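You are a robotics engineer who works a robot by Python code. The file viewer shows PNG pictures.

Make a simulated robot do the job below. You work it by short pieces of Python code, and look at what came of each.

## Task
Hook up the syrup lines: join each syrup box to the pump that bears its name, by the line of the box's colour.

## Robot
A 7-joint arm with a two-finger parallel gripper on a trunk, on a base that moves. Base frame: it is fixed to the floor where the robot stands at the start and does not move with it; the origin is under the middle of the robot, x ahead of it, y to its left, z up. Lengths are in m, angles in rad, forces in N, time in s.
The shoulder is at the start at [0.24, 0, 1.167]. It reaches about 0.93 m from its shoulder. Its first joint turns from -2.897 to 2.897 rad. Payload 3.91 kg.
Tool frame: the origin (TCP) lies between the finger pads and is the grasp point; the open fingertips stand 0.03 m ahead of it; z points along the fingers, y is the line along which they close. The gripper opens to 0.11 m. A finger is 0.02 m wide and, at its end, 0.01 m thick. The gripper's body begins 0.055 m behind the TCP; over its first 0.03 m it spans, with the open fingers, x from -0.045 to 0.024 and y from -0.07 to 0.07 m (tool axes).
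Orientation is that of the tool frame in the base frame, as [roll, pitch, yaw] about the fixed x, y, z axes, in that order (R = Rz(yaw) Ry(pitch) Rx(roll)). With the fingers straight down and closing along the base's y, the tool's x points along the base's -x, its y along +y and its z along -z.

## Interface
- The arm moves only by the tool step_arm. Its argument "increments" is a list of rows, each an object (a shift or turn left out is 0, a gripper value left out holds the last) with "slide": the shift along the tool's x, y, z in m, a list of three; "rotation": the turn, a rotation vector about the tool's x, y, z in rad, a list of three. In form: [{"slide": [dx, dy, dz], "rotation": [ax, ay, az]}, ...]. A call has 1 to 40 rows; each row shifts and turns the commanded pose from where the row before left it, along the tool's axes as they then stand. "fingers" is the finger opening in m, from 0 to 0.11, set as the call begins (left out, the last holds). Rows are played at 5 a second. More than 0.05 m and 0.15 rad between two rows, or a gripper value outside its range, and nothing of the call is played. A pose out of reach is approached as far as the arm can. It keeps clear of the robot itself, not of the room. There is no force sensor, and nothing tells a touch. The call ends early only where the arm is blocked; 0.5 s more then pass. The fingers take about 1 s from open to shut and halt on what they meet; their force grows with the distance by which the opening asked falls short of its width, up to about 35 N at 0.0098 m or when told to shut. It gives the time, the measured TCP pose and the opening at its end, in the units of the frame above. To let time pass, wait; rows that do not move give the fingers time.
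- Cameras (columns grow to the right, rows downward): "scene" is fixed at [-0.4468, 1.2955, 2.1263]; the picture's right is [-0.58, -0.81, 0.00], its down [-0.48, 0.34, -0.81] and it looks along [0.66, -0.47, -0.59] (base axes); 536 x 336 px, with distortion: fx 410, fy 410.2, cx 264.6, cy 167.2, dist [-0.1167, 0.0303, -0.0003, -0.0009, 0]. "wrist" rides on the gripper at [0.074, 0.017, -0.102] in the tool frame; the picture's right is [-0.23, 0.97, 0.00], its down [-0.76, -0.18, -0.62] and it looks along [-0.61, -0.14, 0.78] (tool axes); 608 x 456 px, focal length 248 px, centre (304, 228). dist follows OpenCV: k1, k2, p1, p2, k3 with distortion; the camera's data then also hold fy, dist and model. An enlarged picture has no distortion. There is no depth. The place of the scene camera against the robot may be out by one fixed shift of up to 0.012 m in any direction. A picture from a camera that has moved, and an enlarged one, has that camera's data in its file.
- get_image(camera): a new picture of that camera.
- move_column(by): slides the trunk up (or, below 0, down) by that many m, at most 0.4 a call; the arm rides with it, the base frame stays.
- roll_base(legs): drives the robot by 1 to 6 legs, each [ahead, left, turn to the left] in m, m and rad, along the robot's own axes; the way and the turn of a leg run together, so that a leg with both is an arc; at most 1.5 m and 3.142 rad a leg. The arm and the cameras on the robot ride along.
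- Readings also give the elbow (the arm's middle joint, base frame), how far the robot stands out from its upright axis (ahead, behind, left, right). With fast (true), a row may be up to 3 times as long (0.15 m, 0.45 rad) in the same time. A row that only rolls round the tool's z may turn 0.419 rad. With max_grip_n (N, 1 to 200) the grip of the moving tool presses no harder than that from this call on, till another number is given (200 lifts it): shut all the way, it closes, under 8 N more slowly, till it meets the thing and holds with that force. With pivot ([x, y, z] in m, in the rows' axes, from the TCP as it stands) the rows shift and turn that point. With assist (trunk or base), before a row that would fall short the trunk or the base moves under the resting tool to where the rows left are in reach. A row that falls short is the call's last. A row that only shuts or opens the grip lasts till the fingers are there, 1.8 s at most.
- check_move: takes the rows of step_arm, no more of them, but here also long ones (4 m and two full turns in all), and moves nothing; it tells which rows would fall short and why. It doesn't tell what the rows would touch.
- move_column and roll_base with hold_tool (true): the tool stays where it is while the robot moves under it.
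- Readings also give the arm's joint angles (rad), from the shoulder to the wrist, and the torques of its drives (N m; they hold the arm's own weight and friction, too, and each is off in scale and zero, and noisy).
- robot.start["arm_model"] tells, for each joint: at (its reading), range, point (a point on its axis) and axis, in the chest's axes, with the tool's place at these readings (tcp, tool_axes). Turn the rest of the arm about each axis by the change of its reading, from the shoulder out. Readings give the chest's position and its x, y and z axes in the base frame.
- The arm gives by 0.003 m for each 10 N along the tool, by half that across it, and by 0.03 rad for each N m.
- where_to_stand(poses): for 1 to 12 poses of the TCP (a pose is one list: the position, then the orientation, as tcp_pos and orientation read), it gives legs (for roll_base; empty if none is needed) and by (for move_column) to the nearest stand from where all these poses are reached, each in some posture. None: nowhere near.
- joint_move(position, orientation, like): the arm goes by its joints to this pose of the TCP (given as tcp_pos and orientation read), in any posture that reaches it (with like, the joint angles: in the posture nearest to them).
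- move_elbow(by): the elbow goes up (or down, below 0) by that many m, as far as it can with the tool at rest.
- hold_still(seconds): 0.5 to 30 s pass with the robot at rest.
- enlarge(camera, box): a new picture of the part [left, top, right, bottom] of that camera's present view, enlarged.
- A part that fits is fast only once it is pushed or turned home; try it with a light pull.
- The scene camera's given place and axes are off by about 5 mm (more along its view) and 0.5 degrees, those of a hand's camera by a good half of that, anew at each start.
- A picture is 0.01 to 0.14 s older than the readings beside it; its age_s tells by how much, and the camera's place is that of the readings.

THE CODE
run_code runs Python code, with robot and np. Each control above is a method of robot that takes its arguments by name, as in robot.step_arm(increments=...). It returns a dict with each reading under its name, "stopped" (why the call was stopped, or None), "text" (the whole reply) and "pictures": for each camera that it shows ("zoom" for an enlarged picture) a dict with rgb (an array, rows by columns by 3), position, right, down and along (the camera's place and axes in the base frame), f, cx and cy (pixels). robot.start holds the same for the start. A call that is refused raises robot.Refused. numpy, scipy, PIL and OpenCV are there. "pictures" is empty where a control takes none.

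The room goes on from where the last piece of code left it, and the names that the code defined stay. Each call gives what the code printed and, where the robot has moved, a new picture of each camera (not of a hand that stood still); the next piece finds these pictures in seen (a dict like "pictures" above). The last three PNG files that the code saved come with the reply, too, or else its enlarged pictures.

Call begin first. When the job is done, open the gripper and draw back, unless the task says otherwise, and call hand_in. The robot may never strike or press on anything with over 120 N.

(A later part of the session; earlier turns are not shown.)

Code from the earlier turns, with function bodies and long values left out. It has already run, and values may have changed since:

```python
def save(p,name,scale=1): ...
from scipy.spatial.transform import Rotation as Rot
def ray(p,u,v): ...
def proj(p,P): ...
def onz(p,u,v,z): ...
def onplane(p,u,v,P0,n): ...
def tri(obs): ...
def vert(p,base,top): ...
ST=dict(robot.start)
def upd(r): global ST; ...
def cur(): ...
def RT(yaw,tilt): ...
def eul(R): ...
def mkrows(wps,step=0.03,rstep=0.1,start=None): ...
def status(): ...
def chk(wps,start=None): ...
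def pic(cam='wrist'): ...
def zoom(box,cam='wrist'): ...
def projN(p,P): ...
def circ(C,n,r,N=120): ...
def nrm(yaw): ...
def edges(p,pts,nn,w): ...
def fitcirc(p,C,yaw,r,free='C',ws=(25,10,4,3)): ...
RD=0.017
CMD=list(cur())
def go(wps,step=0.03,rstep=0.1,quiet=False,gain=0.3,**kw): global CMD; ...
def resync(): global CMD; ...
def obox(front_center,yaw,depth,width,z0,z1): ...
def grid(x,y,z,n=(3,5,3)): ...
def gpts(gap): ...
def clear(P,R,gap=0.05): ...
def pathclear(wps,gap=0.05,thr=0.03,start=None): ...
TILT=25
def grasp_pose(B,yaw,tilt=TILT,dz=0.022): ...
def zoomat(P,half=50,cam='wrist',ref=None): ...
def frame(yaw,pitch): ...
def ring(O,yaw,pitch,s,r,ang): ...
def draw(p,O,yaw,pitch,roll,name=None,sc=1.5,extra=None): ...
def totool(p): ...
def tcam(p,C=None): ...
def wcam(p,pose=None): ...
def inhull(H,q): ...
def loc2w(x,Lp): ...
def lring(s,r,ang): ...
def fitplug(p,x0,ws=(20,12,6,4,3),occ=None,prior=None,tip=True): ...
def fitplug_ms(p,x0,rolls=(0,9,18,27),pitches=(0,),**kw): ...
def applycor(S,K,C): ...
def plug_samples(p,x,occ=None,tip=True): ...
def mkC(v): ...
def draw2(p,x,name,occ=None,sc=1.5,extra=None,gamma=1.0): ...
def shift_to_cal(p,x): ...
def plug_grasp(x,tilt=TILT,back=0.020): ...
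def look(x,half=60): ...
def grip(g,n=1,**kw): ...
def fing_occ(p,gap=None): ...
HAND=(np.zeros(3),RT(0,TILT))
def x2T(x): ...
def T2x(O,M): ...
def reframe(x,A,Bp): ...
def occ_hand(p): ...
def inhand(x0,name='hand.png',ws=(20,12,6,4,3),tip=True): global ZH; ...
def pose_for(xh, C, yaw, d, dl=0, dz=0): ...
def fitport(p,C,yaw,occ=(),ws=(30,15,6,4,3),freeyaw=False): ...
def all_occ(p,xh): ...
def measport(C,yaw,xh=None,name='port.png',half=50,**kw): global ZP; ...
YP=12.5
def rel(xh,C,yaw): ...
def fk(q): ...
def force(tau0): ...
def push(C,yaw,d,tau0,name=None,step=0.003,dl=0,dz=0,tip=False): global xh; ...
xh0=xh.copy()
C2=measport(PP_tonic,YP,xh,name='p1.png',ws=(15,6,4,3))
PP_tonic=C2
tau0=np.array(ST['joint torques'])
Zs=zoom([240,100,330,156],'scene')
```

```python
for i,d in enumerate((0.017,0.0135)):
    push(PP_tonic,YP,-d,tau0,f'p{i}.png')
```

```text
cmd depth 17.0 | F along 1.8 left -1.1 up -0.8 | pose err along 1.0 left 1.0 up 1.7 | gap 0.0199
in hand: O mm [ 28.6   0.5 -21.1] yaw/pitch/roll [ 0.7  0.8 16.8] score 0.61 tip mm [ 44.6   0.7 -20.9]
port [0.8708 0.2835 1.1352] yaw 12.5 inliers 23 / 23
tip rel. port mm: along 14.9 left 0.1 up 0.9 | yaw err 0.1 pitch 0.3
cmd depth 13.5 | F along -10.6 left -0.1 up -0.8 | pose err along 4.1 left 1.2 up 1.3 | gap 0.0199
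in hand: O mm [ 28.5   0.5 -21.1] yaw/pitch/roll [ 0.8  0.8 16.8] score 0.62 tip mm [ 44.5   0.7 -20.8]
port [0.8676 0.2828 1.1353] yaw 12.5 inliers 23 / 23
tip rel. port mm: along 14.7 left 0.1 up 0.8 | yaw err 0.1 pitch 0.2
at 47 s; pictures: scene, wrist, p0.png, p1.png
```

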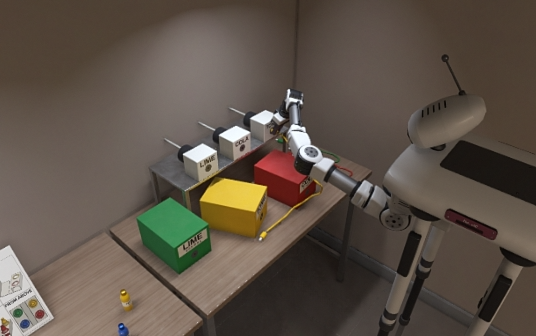

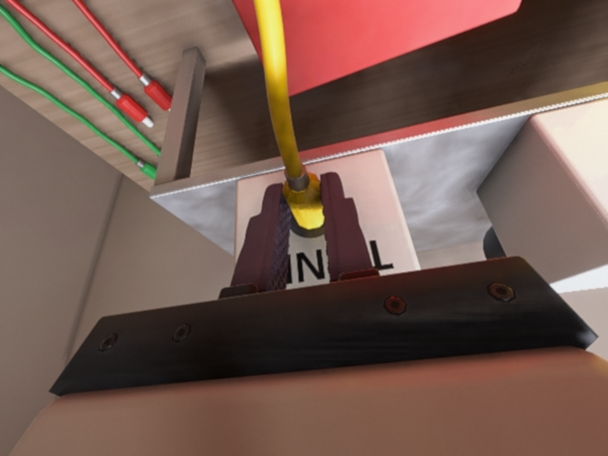

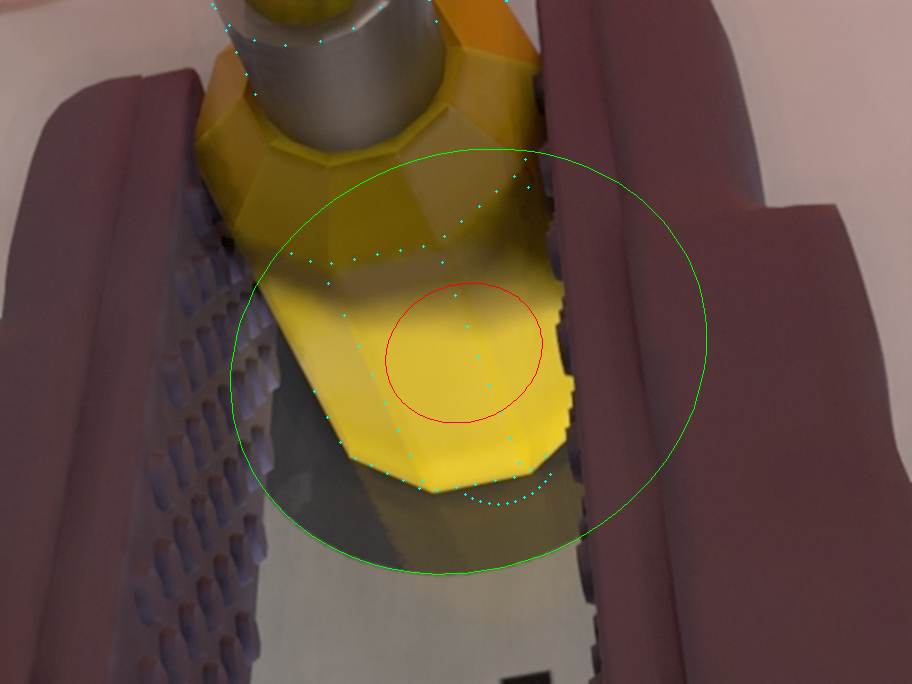

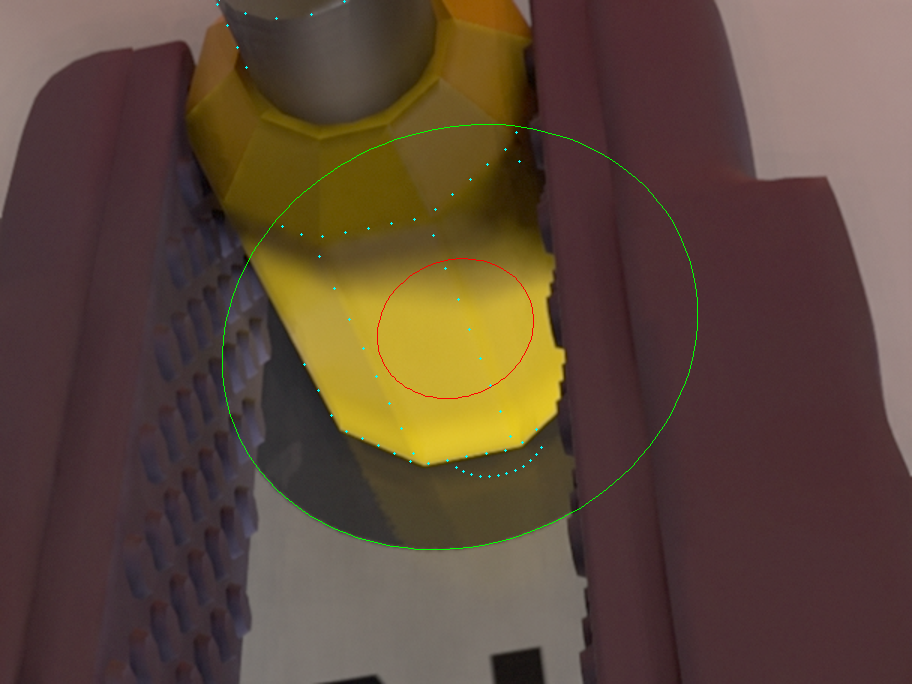

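```python
go([pose_for(xh0,PP_tonic,YP,-0.018)],step=0.003,gain=0,quiet=True)
grip(0.045)
P,R=CMD
w=[(P-R[:,2]*0.06,R),(P-R[:,2]*0.06-nrm(YP)*0.08+[0,0,0.03],R)]
go(w,step=0.015)
Wt=pic()
w=[([0.58,0.36,1.25],RT(13,5))]
pathclear(w);chk(w);go(w)
Zs=zoom([215,105,365,265],'scene');save(Zs,'sc.png',1.5);save(Wt,'wt.png')
```

```text
gap 0.0447 tau [0.19, 20.66, -8.72, -1.14, 0.28, 0.45, 0.03]
t 50.7 P [0.7404 0.2558 1.2435] yaw 12.0 tilt 24.5 roll -0.0 gap 0.0447 elbow [0.4124, 0.4789, 1.3128] q [-0.454, 1.955, 1.306, 1.442, -1.559, -1.648, -1.011] base [-0.1004, 0.2426, 0.22] chest z 1.1696
   err mm [-0.3  0.9  1.5] deg [-0.01 -0.07  0.14] tau [-0.32, 16.64, -9.26, -1.94, 0.24, 0.35, 0.0]
clear: {}
every row is in reach
t 52.7 P [0.5802 0.3592 1.2519] yaw 12.9 tilt 5.0 roll -0.0 gap 0.0447 elbow [0.3191, 0.5754, 1.303] q [-0.859, 1.916, 1.08, 1.738, -1.946, -1.916, -1.033] base [-0.1004, 0.2426, 0.22] chest z 1.1678
   err mm [ 0.2 -0.8  1.9] deg [-0.01 -0.05 -0.08] tau [0.26, 14.14, -8.31, -2.96, -0.02, 0.11, 0.03]
at 53 s; pictures: scene, wrist, sc.png, wt.png
```

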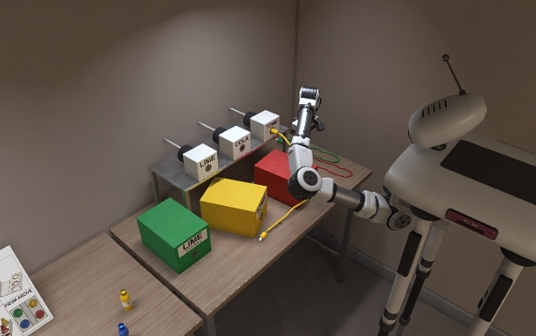

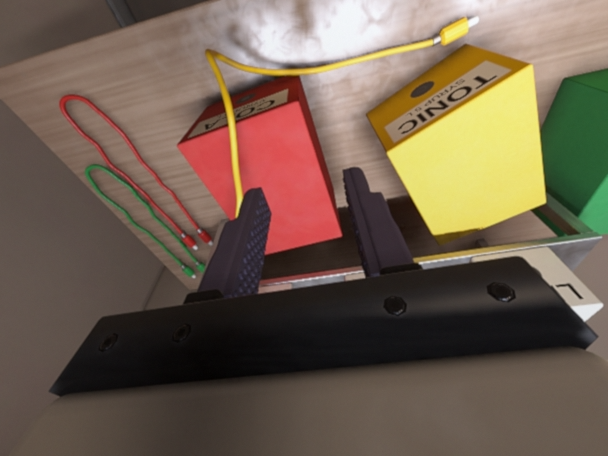

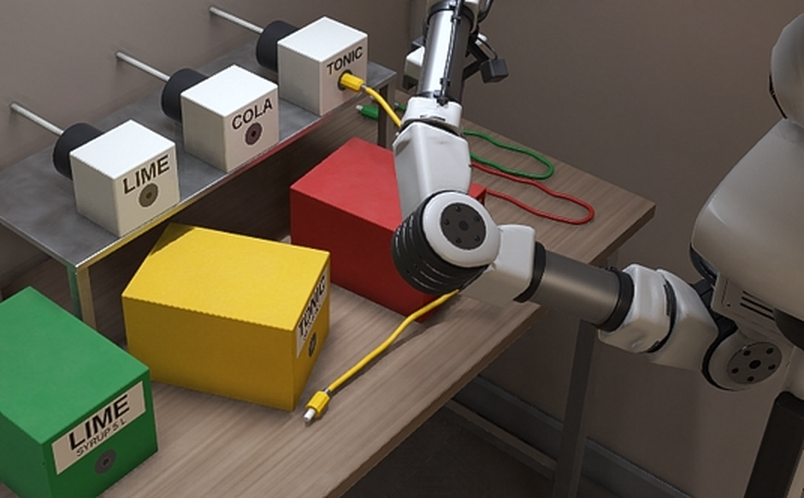

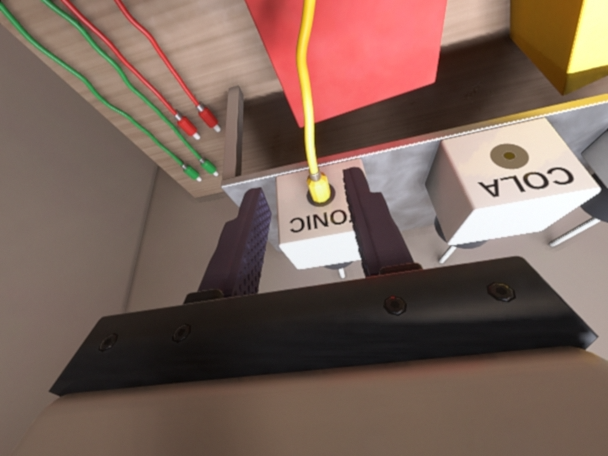

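```python
W10=wcam(pic());Z10=wcam(zoom([280,5,490,162]))
for uv in [(475,20),(455,31),(437,41),(400,50),(360,59),(320,69),(290,72),(260,71),(235,64),(210,53)]: print(uv,onz(W10,*uv,0.888))
w=[([0.50,0.46,1.15],RT(60,20)),([0.52,0.47,1.06],RT(100,25))]
pathclear(w);chk(w);go(w)
W11=wcam(pic())
```

```text
(475, 20) [0.5254 0.6089 0.888 ]
(455, 31) [0.5376 0.5854 0.888 ]
(437, 41) [0.5492 0.5634 0.888 ]
(400, 50) [0.56   0.5111 0.888 ]
(360, 59) [0.5711 0.4523 0.888 ]
(320, 69) [0.584  0.3913 0.888 ]
(290, 72) [0.5878 0.3442 0.888 ]
(260, 71) [0.5862 0.2972 0.888 ]
(235, 64) [0.5767 0.2599 0.888 ]
(210, 53) [0.5626 0.2252 0.888 ]
clear: {}
every row is in reach
t 56.7 P [0.5207 0.4703 1.0591] yaw 100.0 tilt 25.2 roll 0.0 gap 0.0447 elbow [0.2606, 0.6155, 1.2854] q [-1.075, 1.906, 1.538, 2.103, -1.627, -1.792, -2.525] base [-0.1005, 0.2426, 0.22] chest z 1.1664
   err mm [ 0.7  0.3 -0.9] deg [0.2  0.07 0.03] tau [-0.08, 12.36, -8.61, -2.36, 0.35, -0.12, 0.06]
at 57 s; pictures: scene, wrist, 141_zoom.png
```

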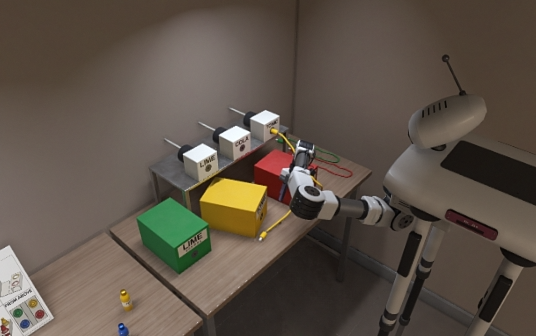

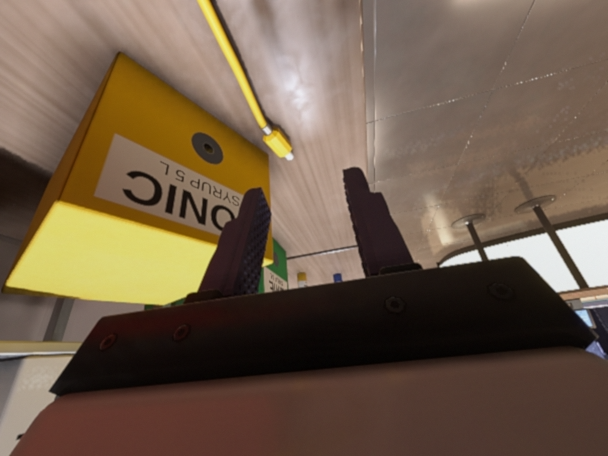

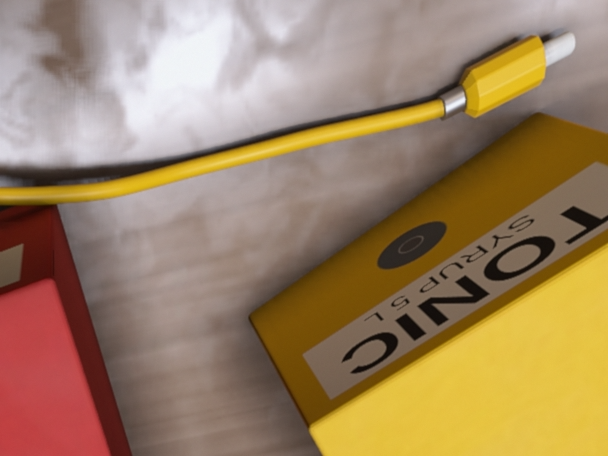

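```python
def curvetri(pa,ptsa,pb,ptsb):
    # for each point of a: the height at which it lands on b's polyline
    B=np.array(ptsb,float);out=[]
    for uv in ptsa:
        best=None
        for z in np.arange(0.87,1.2,0.0005):
            X=onz(pa,*uv,z);q=proj(pb,X);d=B[1:]-B[:-1];t=np.clip(((q-B[:-1])*d).sum(1)/(d*d).sum(1),0,1);e=np.linalg.norm(B[:-1]+t[:,None]*d-q,axis=1).min()
            if best is None or e<best[0]: best=(e,X)
        out.append(best[1]);print(uv,best[1],round(best[0],1))
    return out
curvetri(W11,[(266,130),(250,97),(230,55),(205,2)],W10,[(445,37),(437,41),(418,46),(400,50),(380,54),(360,59),(320,69)])
PB_tonic=np.array([0.6003,0.540,0.931]);YT=36.8
Rk=RT(YT,30)
K=np.array([*(PB_tonic[:2]-nrm(YT)[:2]*0.029),0.8835])
Pk=K-Rk@np.array([0.01,0,0.03]);print(Pk)
w=[([0.50,0.47,1.06],RT(YT,30)),(Pk-Rk[:,2]*0.05,Rk)]
pathclear(w+[(Pk,Rk)],0.0);chk(w+[(Pk,Rk)])
go(w,fingers=0.0)
W12=wcam(pic())
draw2(W12,None,'ov0.png',extra=[(np.array([Pk+Rk@np.array([x_,y_,0.03]) for x_,y_ in[(.01,.0115),(.01,-.0115),(-.01,-.0115),(-.01,.0115)]]),'cyan'),(circ(PB_tonic,nrm(YT),RD),'lime')])
```

```text
(266, 130) [0.5496 0.5547 0.895 ] 0.0
(250, 97) [0.5578 0.5131 0.897 ] 0.0
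(230, 55) [0.5632 0.4695 0.9085] 0.0
(205, 2) [0.5706 0.4383 0.9045] 0.0
[0.572  0.5188 0.9145]
clear: {('fing', 'tonicbox'): 0.012, ('fing', 'table'): 0.002, ('body', 'tonicbox'): 0.024, ('back', 'tonicbox'): 0.025}
every row is in reach
t 60.4 P [0.5508 0.5045 0.9594] yaw 36.7 tilt 30.0 roll -0.2 gap 0.0002 elbow [0.18, 0.6533, 1.203] q [-1.312, 1.691, 1.717, 2.274, -1.037, -1.304, -1.494] base [-0.1004, 0.2426, 0.22] chest z 1.1654
   err mm [-1.2  0.6  1.6] deg [-0.2  -0.11 -0.06] tau [0.29, 12.33, -8.8, -0.34, 0.61, 0.19, -0.02]
at 60 s; pictures: scene, wrist, ov0.png
```

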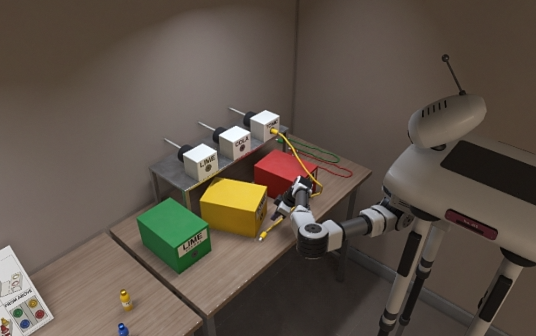

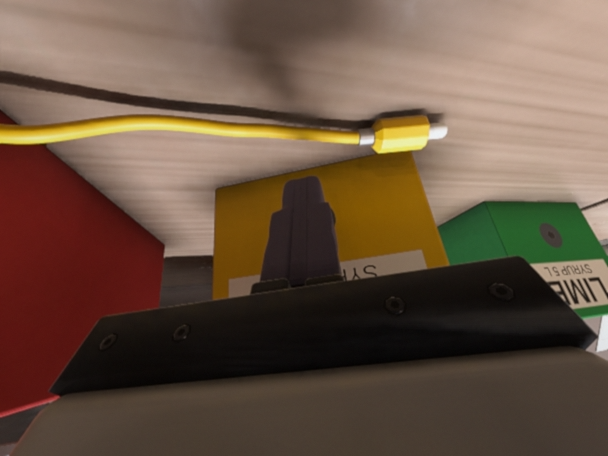

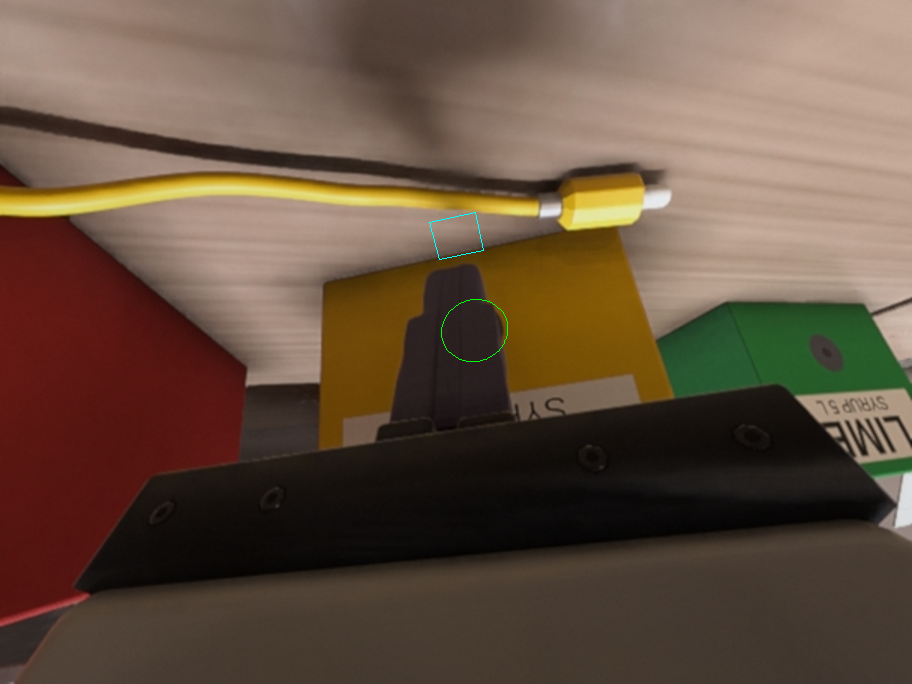

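```python
Pk2=Pk+[0,0,0.001]+nrm(YT)*0.002
go([(Pk2,Rk)],step=0.012)
Wa=pic()
go([(Pk2+np.array([-0.9,-0.4,0])*0.06,Rk)],step=0.008)
save(Wa,'wa.png')
```

```text
t 61.7 P [0.5731 0.5193 0.9144] yaw 36.7 tilt 30.0 roll -0.3 gap 0.0002 elbow [0.1984, 0.6529, 1.1743] q [-1.265, 1.614, 1.817, 2.169, -0.932, -1.25, -1.477] base [-0.1004, 0.2426, 0.22] chest z 1.1696
   err mm [-0.5 -0.7 -1.1] deg [-0.24 -0.14 -0.08] tau [-0.42, 13.71, -9.57, 0.27, 0.5, 0.28, 0.04]
t 63.8 P [0.5198 0.4958 0.9159] yaw 36.8 tilt 30.0 roll -0.1 gap 0.0002 elbow [0.1656, 0.655, 1.1839] q [-1.353, 1.634, 1.845, 2.354, -0.88, -1.292, -1.573] base [-0.1004, 0.2426, 0.22] chest z 1.1696
   err mm [ 0.2 -0.2  0.4] deg [-0.05 -0.07 -0.03] tau [0.0, 12.13, -8.56, 1.12, 0.57, 0.13, -0.05]
at 64 s; pictures: scene, wrist, wa.png
```

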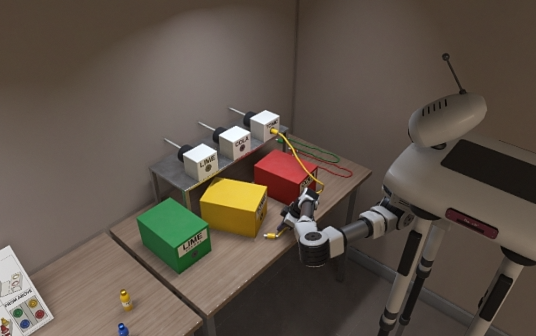

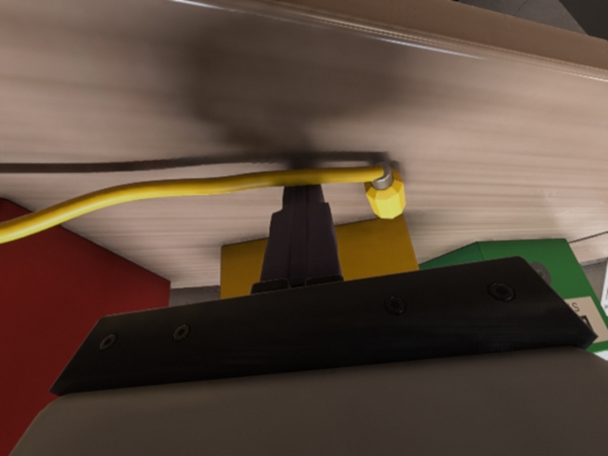

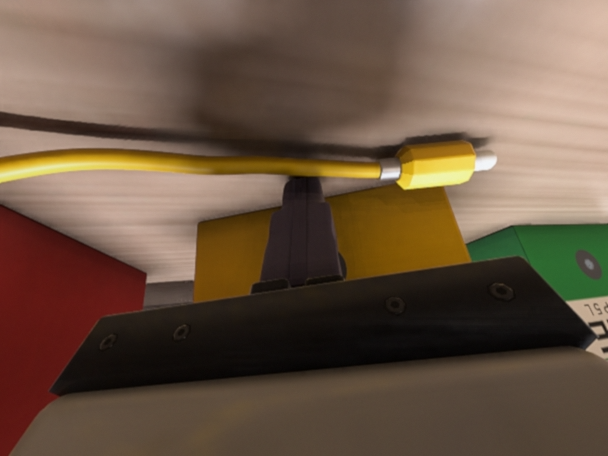

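```python
P=Pk2+np.array([-0.9,-0.4,0])*0.075
go([(P,Rk)],step=0.008)
go([(P+nrm(YT)*0.02,Rk),(P+nrm(YT)*0.012+[0,0,0.05],Rk),([0.47,0.52,0.99],RT(55,25))],step=0.012)
W13=wcam(pic())
```

```text
t 64.8 P [0.506  0.4899 0.9152] yaw 36.7 tilt 30.0 roll -0.2 gap 0.0002 elbow [0.158, 0.6571, 1.1836] q [-1.375, 1.63, 1.854, 2.4, -0.86, -1.307, -1.59] base [-0.1004, 0.2426, 0.22] chest z 1.1696
   err mm [-0.1 -0.1 -0.3] deg [-0.13 -0.13 -0.09] tau [-0.43, 11.57, -7.73, 1.14, 0.54, 0.11, -0.09]
t 67.7 P [0.4707 0.5193 0.9897] yaw 55.0 tilt 24.9 roll 0.3 gap 0.0002 elbow [0.1289, 0.6533, 1.2239] q [-1.464, 1.745, 1.607, 2.405, -1.227, -1.477, -1.721] base [-0.1004, 0.2426, 0.22] chest z 1.1664
   err mm [ 0.7 -0.7 -0.3] deg [0.13 0.32 0.03] tau [0.18, 12.03, -7.84, -0.96, 0.36, 0.03, -0.07]
at 68 s; pictures: scene, wrist
```

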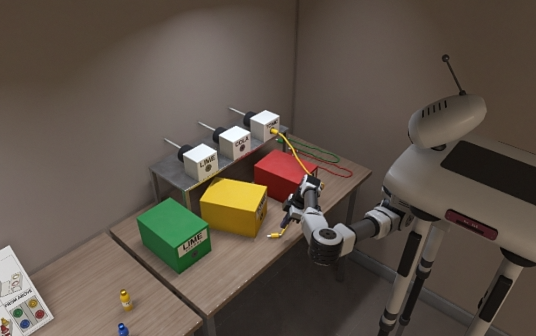

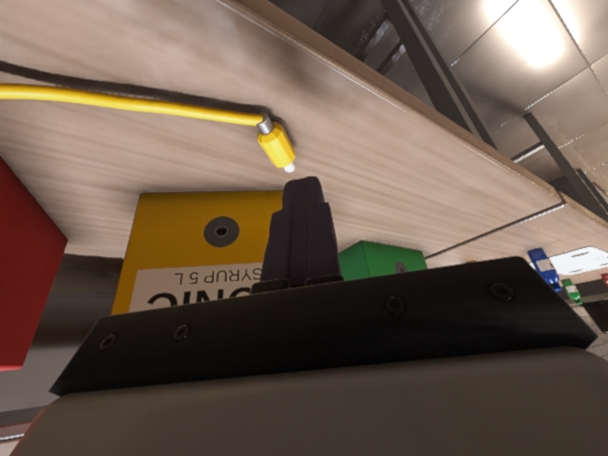

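```python
def findplug(W,col,tip,z=0.894,name='ov0.png',half=50):
    a=onz(W,*col,z);b=onz(W,*tip,z);d=b-a;yaw=np.degrees(np.arctan2(d[1],d[0]));print('len',np.linalg.norm(d),'yaw',yaw)
    O=(a+b)/2+nrm(yaw)*0.012
    x0=np.r_[O,yaw,0,0]
    Z=look(x0,half)
    (x,sc,_),al=fitplug_ms(Z,x0,ws=(35,20,12,6,4,3));print(al)
    draw2(Z,x,name,gamma=0.8);return x
xy1=findplug(W13,(264.5,125),(290,168))
PB_tonic=measport(PB_tonic,YT,None,name='port.png');measport(PB_tonic,YT,None,name=None,freeyaw=True,ws=(6,4,3))
Pg,Rg=plug_grasp(xy1);print(Pg);pathclear([(Pg+[0,0,0.03],Rg),(Pg,Rg)],0.036)
```

```text
len 0.05211179432630024 yaw 61.51133526897965
[([0.516, 0.5507, 0.8951, 61.6449, -0.0387, -2.6261], 0.84), ([0.516, 0.5507, 0.8951, 61.6445, -0.0532, 33.4002], 0.84), ([0.516, 0.5507, 0.8951, 61.6379, -0.0484, -2.5658], 0.83), ([0.5158, 0.5505, 0.8954, 61.5557, -0.1604, 32.6102], 0.76)]
port [0.6026 0.5393 0.9324] yaw 36.8 inliers 119 / 120
port [0.6023 0.5392 0.9326] yaw 37.2 inliers 120 / 120
[0.5016 0.5241 0.917 ]
clear: {('fing', 'table'): 0.004}
at 68 s; pictures: ov0.png, port.png
```

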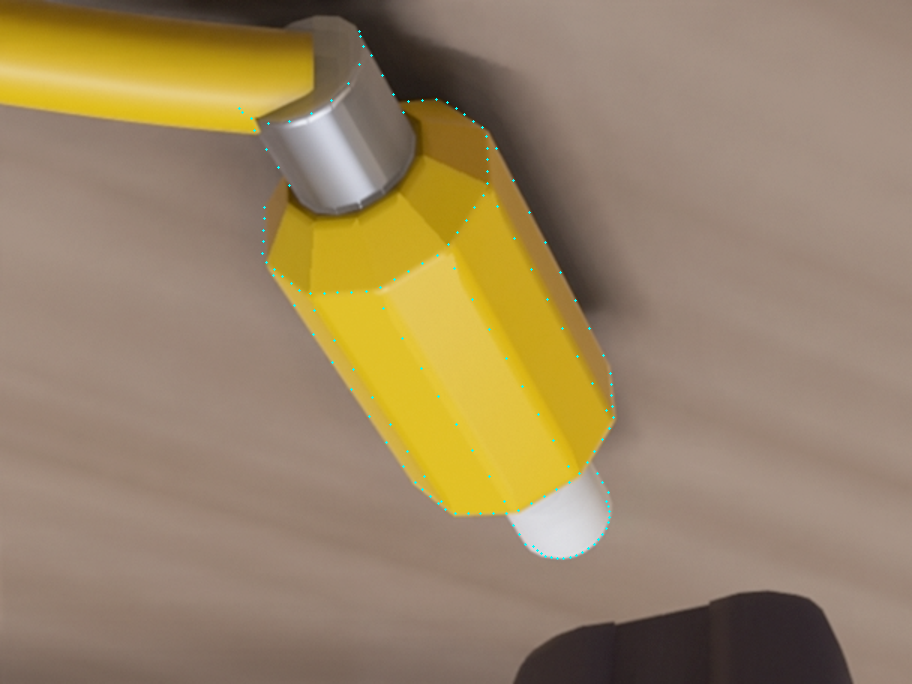

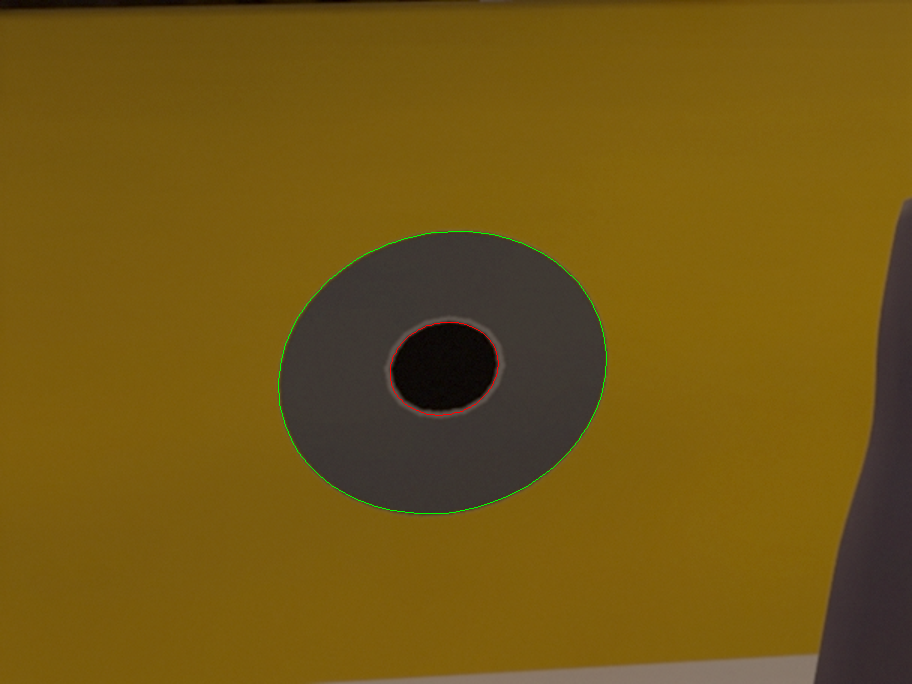

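```python
OH=np.array([0.0288,0.0003,-0.0212])
def plug_grasp(x):
    Rz=Rot.from_euler('z',x[3],degrees=True).as_matrix();return np.array(x[:3])-Rz@OH,RT(x[3],TILT)
def hover(x,h=0.025,gap=0.036,name='ov0.png'):
    Pg,Rg=plug_grasp(x);w=[(Pg+[0,0,h],Rg)];pathclear(w+[(Pg,Rg)],gap)
    go(w,step=0.02,fingers=gap)
    Z=look(x);(x,sc,_),al=fitplug_ms(Z,x,rolls=(0,12,24),occ=fing_occ(Z));print(x,sc);draw2(Z,x,name,gamma=0.8);return x
def take(x):
    Pg,Rg=plug_grasp(x)
    go([(Pg,Rg)],step=0.008,gain=0)
    Z=look(x);x,sc,_=fitplug(Z,x,occ=fing_occ(Z));xh=reframe(x,CMD,HAND);print('before closing',np.round(xh[:3]*1e3,1),np.round(xh[3:],1),sc)
    grip(0.0)
    return inhand(xh)
xy1=hover(xy1)
```

```text
clear: {('fing', 'table'): 0.003}
t 68.8 P [0.5024 0.5239 0.9384] yaw 61.7 tilt 25.1 roll 0.2 gap 0.036 elbow [0.1741, 0.6555, 1.1965] q [-1.332, 1.669, 1.751, 2.286, -1.101, -1.491, -1.862] base [-0.1005, 0.2426, 0.22] chest z 1.1691
   err mm [-0.2 -1.3 -2.9] deg [0.2  0.16 0.04] tau [-0.13, 13.08, -8.73, -0.23, 0.31, 0.06, 0.03]
[ 0.5174  0.5515  0.8939 61.5467  0.1539 33.8533] 0.7581699346405228
at 69 s; pictures: scene, wrist, ov0.png
```

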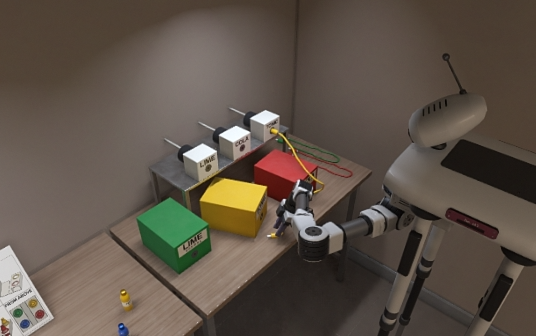

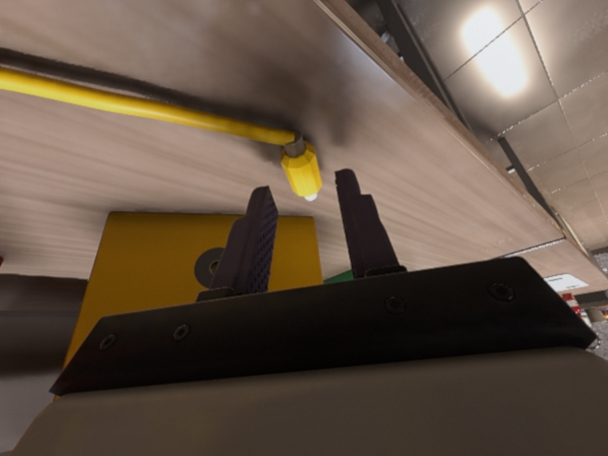

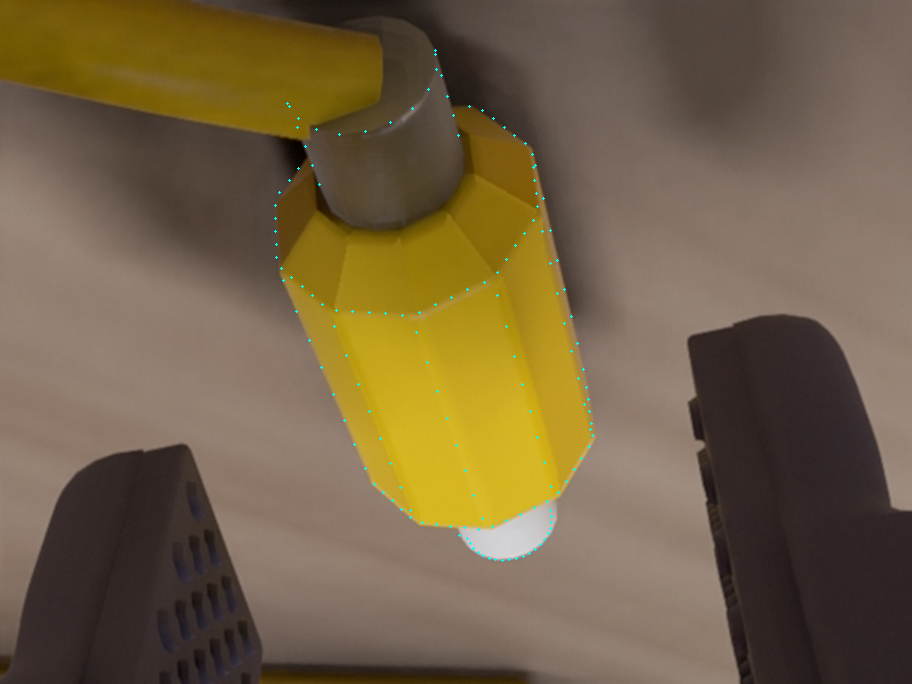

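```python
xh=take(xy1);YT=37.0
w=[(CMD[0]+[0,0,0.035],None),pose_for(xh,PB_tonic,YT,0.04)]
pathclear(w,0.02);chk(w);go(w,step=0.012,rstep=0.06)
xh=inhand(xh,ws=(12,8,6,4,3))
PB_tonic=measport(PB_tonic,YT,xh);rel(xh,PB_tonic,YT)
```

```text
t 70.1 P [0.5044 0.5252 0.9163] yaw 61.6 tilt 25.0 roll -0.2 gap 0.036 elbow [0.1741, 0.6553, 1.1853] q [-1.326, 1.658, 1.792, 2.276, -1.065, -1.457, -1.876] base [-0.1004, 0.2426, 0.22] chest z 1.1618
   err mm [ 0.5 -0.9  1.2] deg [-0.08 -0.23  0.08] tau [-0.28, 12.25, -7.67, 0.24, 0.55, 0.12, 0.02]
before closing [ 29.2   0.6 -23.3] [-0.   0.2 35.5] 0.7671232876712328
gap 0.0207 tau [0.24, 12.99, -8.77, -0.14, 0.44, 0.04, -0.08]
in hand: O mm [ 29.5   0.3 -23. ] yaw/pitch/roll [ 0.1  0.3 34.3] score 0.76 tip mm [ 45.5   0.3 -23. ]
clear: {('fing', 'table'): 0.002}
every row is in reach
t 73.7 P [0.5351 0.4884 0.9571] yaw 36.8 tilt 24.6 roll 0.1 gap 0.0207 elbow [0.184, 0.6541, 1.205] q [-1.309, 1.707, 1.691, 2.293, -1.159, -1.333, -1.485] base [-0.1004, 0.2426, 0.22] chest z 1.1616
   err mm [0.5 0.6 1.5] deg [ 0.05  0.16 -0.05] tau [-0.54, 12.23, -8.98, -0.24, 0.41, 0.25, -0.03]
in hand: O mm [ 29.7   0.3 -23.2] yaw/pitch/roll [ 0.3  0.5 34.3] score 0.76 tip mm [ 45.7   0.4 -23. ]
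port [0.6012 0.5399 0.932 ] yaw 37.0 inliers 48 / 48
tip rel. port mm: along -38.7 left -1.2 up 0.8 | yaw err 0.2 pitch 0.1
at 74 s; pictures: scene, wrist, hand.png, port.png
```

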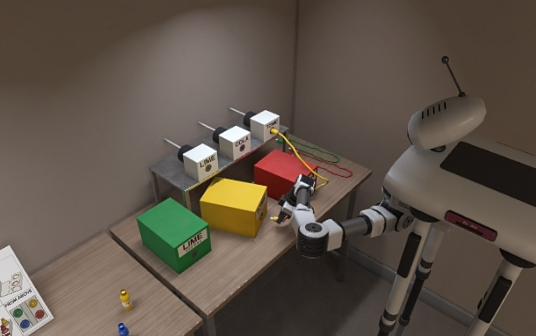

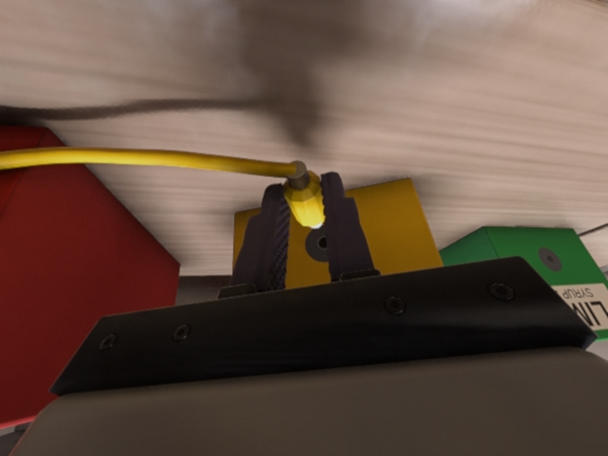

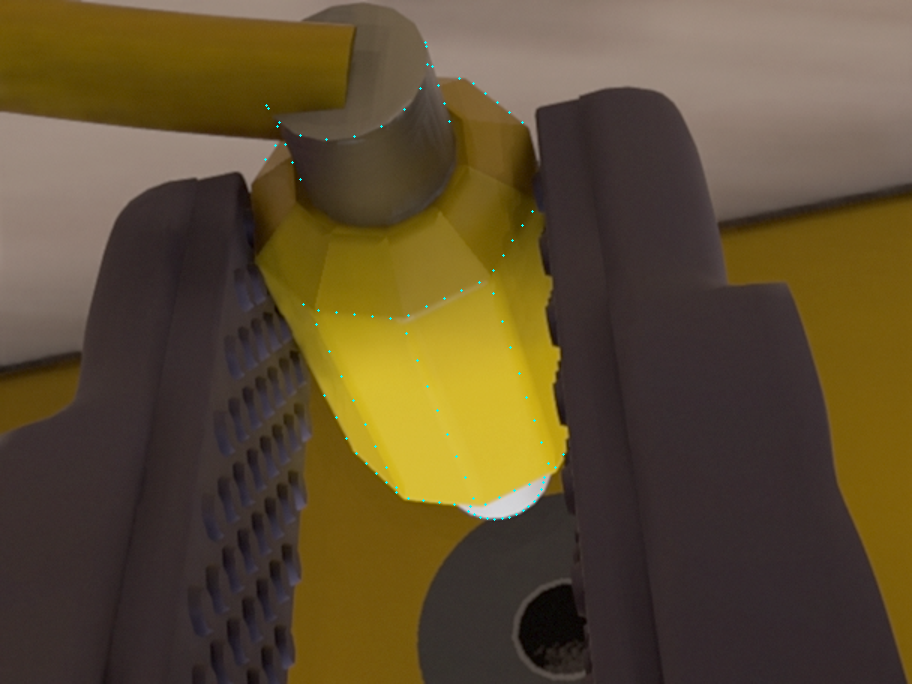

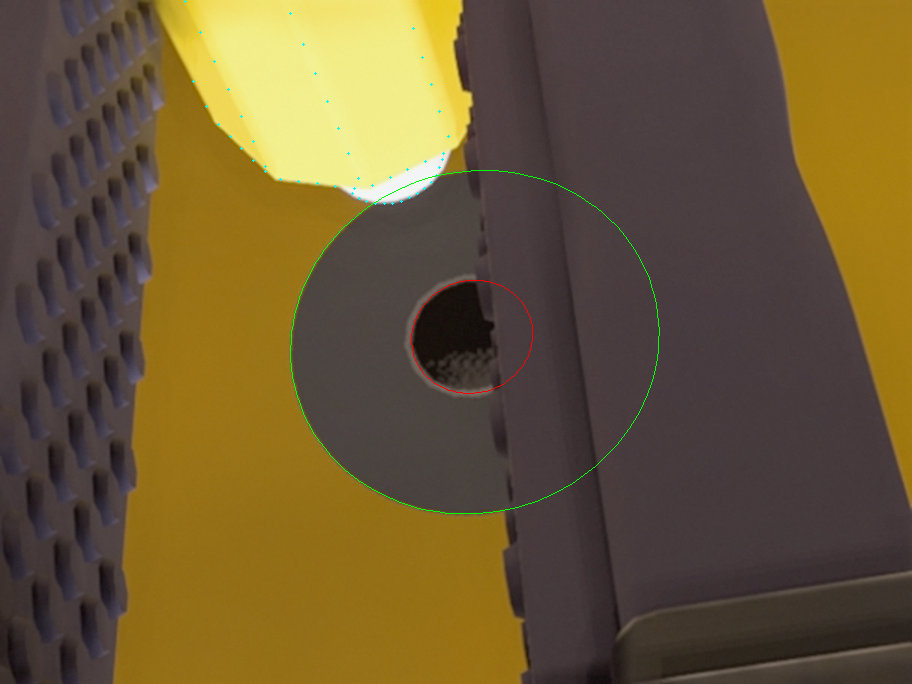

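```python
def approach(C,yaw,ds=(0.018,0.007,0.003)):
    global xh,xh0,tau0
    for i,d in enumerate(ds):
        go([pose_for(xh,C,yaw,d)],step=0.006,gain=0,quiet=True)
        if i==0: xh=inhand(xh,'hand.png',ws=(8,6,4,3))
        C=measport(C,yaw,xh,name=f'p{min(i,1)}.png',ws=(20,10,6,4,3));rel(xh,C,yaw)
    xh0=xh.copy();tau0=np.array(ST['joint torques']);status();return C
PB_tonic=approach(PB_tonic,YT)
```

```text
in hand: O mm [ 29.9   0.3 -23.2] yaw/pitch/roll [ 0.3  0.6 34.1] score 0.76 tip mm [ 45.9   0.3 -23.1]
port [0.6016 0.5398 0.9317] yaw 37.0 inliers 45 / 45
tip rel. port mm: along -18.1 left 0.3 up 0.2 | yaw err -0.1 pitch 0.1
port [0.602  0.5395 0.932 ] yaw 37.0 inliers 45 / 45
tip rel. port mm: along -7.1 left 0.5 up -0.3 | yaw err 0.0 pitch -0.0
port [0.6017 0.5393 0.9324] yaw 37.0 inliers 44 / 44
tip rel. port mm: along -2.6 left -0.1 up -0.4 | yaw err 0.0 pitch -0.0
t 76.2 P [0.5633 0.5104 0.9549] yaw 36.9 tilt 24.6 roll 0.1 gap 0.0207 elbow [0.1952, 0.6472, 1.2037] q [-1.276, 1.698, 1.698, 2.18, -1.173, -1.304, -1.408] base [-0.1004, 0.2426, 0.22] chest z 1.1633
at 76 s; pictures: scene, wrist, hand.png, p0.png, p1.png
```

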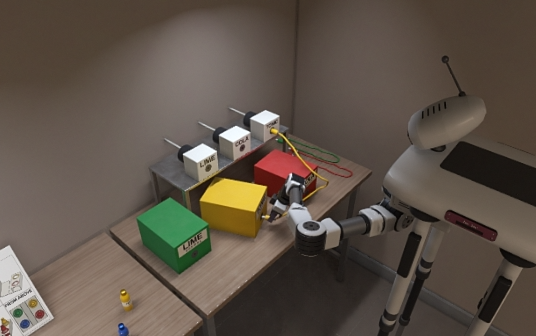

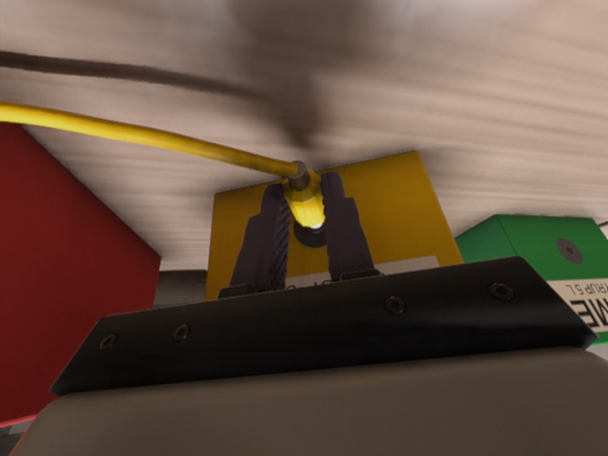

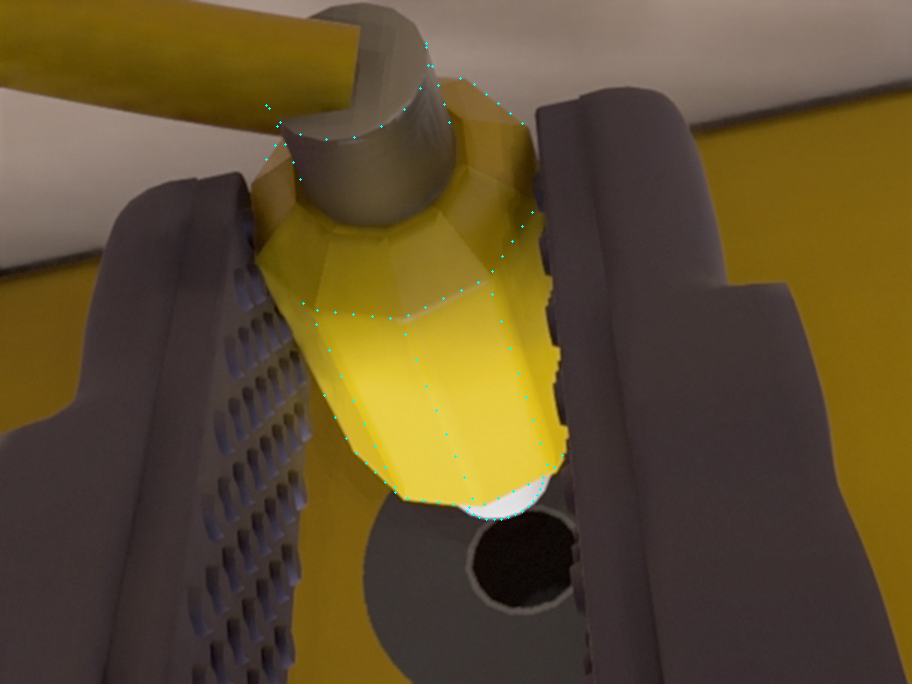

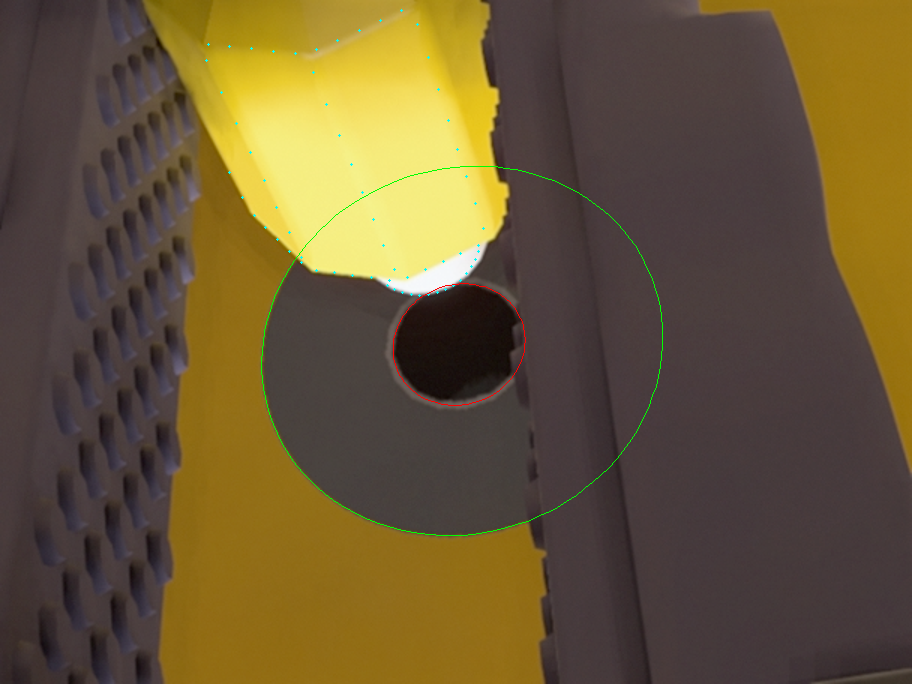

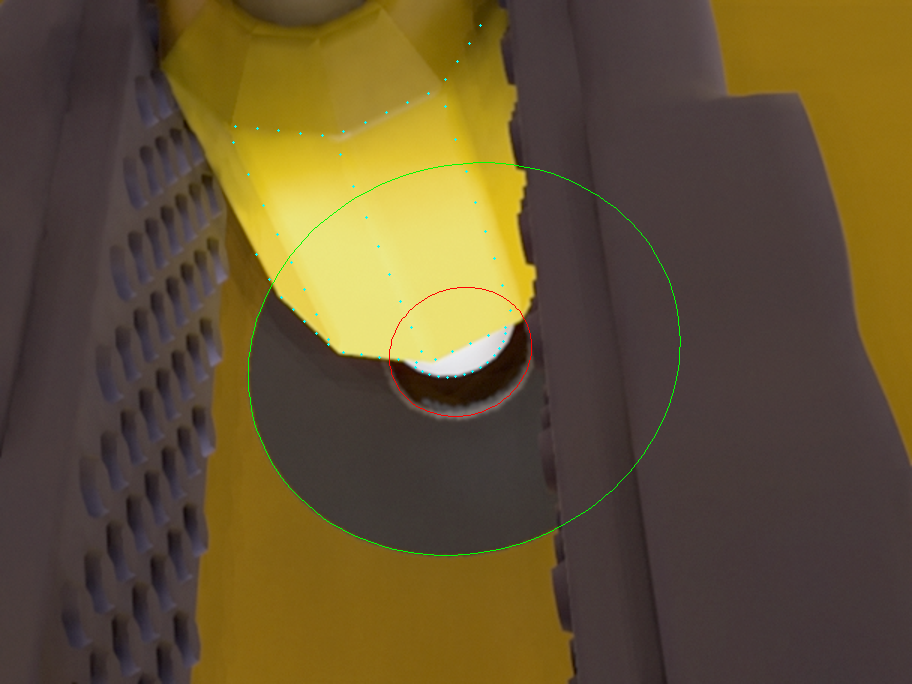

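```python
for i,d in enumerate((0.006,0.011)):
    push(PB_tonic,YT,-d,tau0,f'p{i}.png')
```

```text
cmd depth 6.0 | F along 3.3 left -1.9 up -0.0 | pose err along -1.5 left -0.6 up 0.1 | gap 0.0207
in hand: O mm [ 29.3   0.4 -22.8] yaw/pitch/roll [ 0.4  0.5 34.8] score 0.66 tip mm [ 45.3   0.5 -22.7]
port [0.6024 0.5402 0.9322] yaw 37.0 inliers 30 / 30
tip rel. port mm: along 4.3 left -0.1 up 0.7 | yaw err 0.1 pitch -0.1
cmd depth 11.0 | F along 5.0 left -1.2 up -0.1 | pose err along -2.0 left 0.4 up -0.0 | gap 0.0207
in hand: O mm [ 29.1   0.4 -22.7] yaw/pitch/roll [ 0.4  0.4 35.5] score 0.70 tip mm [ 45.1   0.5 -22.6]
port [0.6041 0.5412 0.9316] yaw 37.0 inliers 27 / 27
tip rel. port mm: along 7.1 left 0.2 up 1.3 | yaw err 0.1 pitch -0.2
at 78 s; pictures: scene, wrist, p0.png, p1.png
```

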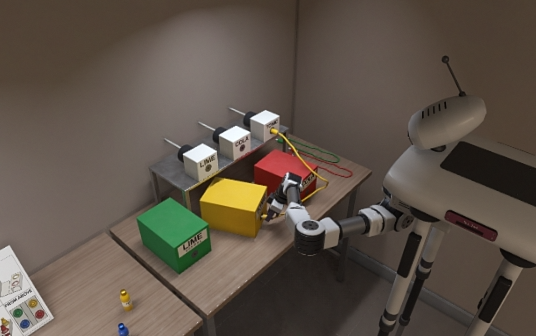

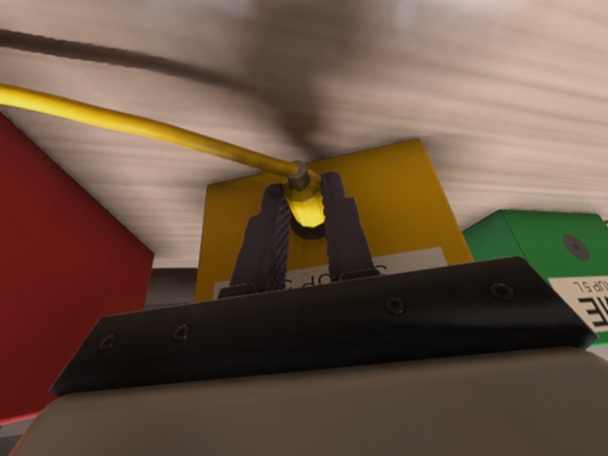

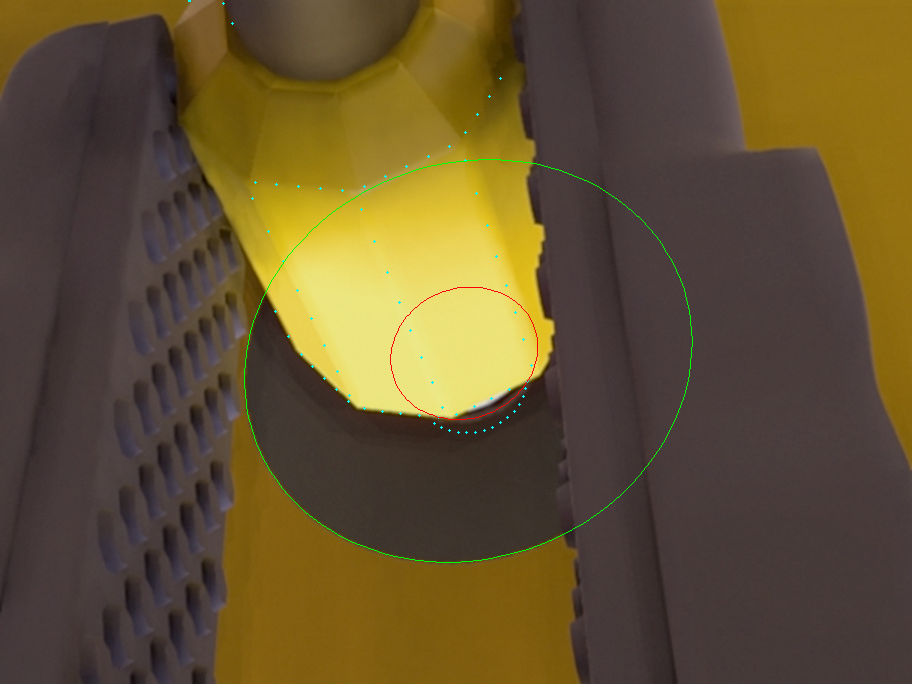

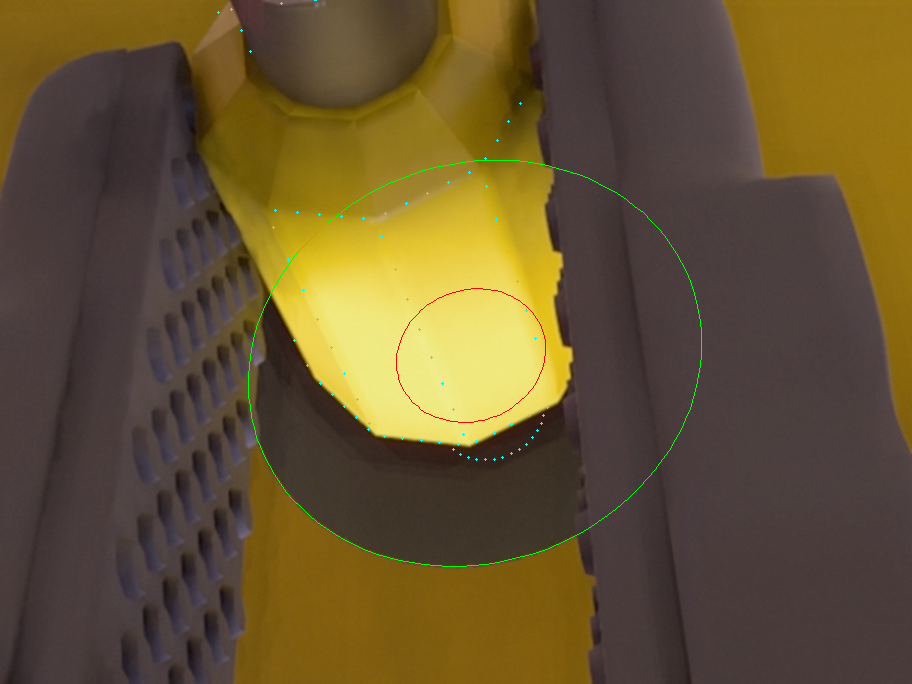

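```python
for i,d in enumerate((0.016,0.019,0.022,0.024)):
    push(PB_tonic,YT,-d,tau0,f'p{max(0,i-1)}.png')
```

```text
cmd depth 16.0 | F along 9.6 left -2.2 up 2.5 | pose err along -4.6 left 0.2 up 0.9 | gap 0.0207
in hand: O mm [ 29.1   0.4 -22.7] yaw/pitch/roll [ 0.4  0.4 35.5] score 0.72 tip mm [ 45.1   0.6 -22.6]
port [0.6061 0.5428 0.9318] yaw 37.0 inliers 26 / 26
tip rel. port mm: along 9.5 left 0.0 up 1.1 | yaw err 0.1 pitch -0.2
cmd depth 19.0 | F along 15.9 left -2.7 up 0.5 | pose err along -5.8 left -1.0 up 0.9 | gap 0.0207
in hand: O mm [ 29.    0.4 -22.7] yaw/pitch/roll [ 0.4  0.4 35.7] score 0.69 tip mm [ 45.    0.6 -22.6]
port [0.6067 0.5435 0.9322] yaw 37.0 inliers 25 / 26
tip rel. port mm: along 11.6 left -0.1 up 0.7 | yaw err 0.1 pitch -0.2
cmd depth 22.0 | F along 13.9 left -2.2 up 2.6 | pose err along -6.3 left -0.1 up 0.9 | gap 0.0207
in hand: O mm [ 29.2   0.4 -22.8] yaw/pitch/roll [ 0.4  0.4 35.6] score 0.69 tip mm [ 45.2   0.5 -22.7]
port [0.6072 0.5435 0.9315] yaw 37.0 inliers 24 / 24
tip rel. port mm: along 14.3 left 0.2 up 1.3 | yaw err 0.1 pitch -0.2
cmd depth 24.0 | F along 17.9 left -2.3 up 1.1 | pose err along -8.3 left -0.1 up 0.9 | gap 0.0207
in hand: O mm [ 29.2   0.4 -22.8] yaw/pitch/roll [ 0.4  0.4 34.8] score 0.67 tip mm [ 45.2   0.5 -22.7]
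port [0.6077 0.5441 0.9321] yaw 37.0 inliers 24 / 24
tip rel. port mm: along 15.6 left -0.1 up 0.7 | yaw err 0.1 pitch -0.2
at 80 s; pictures: scene, wrist, p0.png, p1.png, p2.png
```

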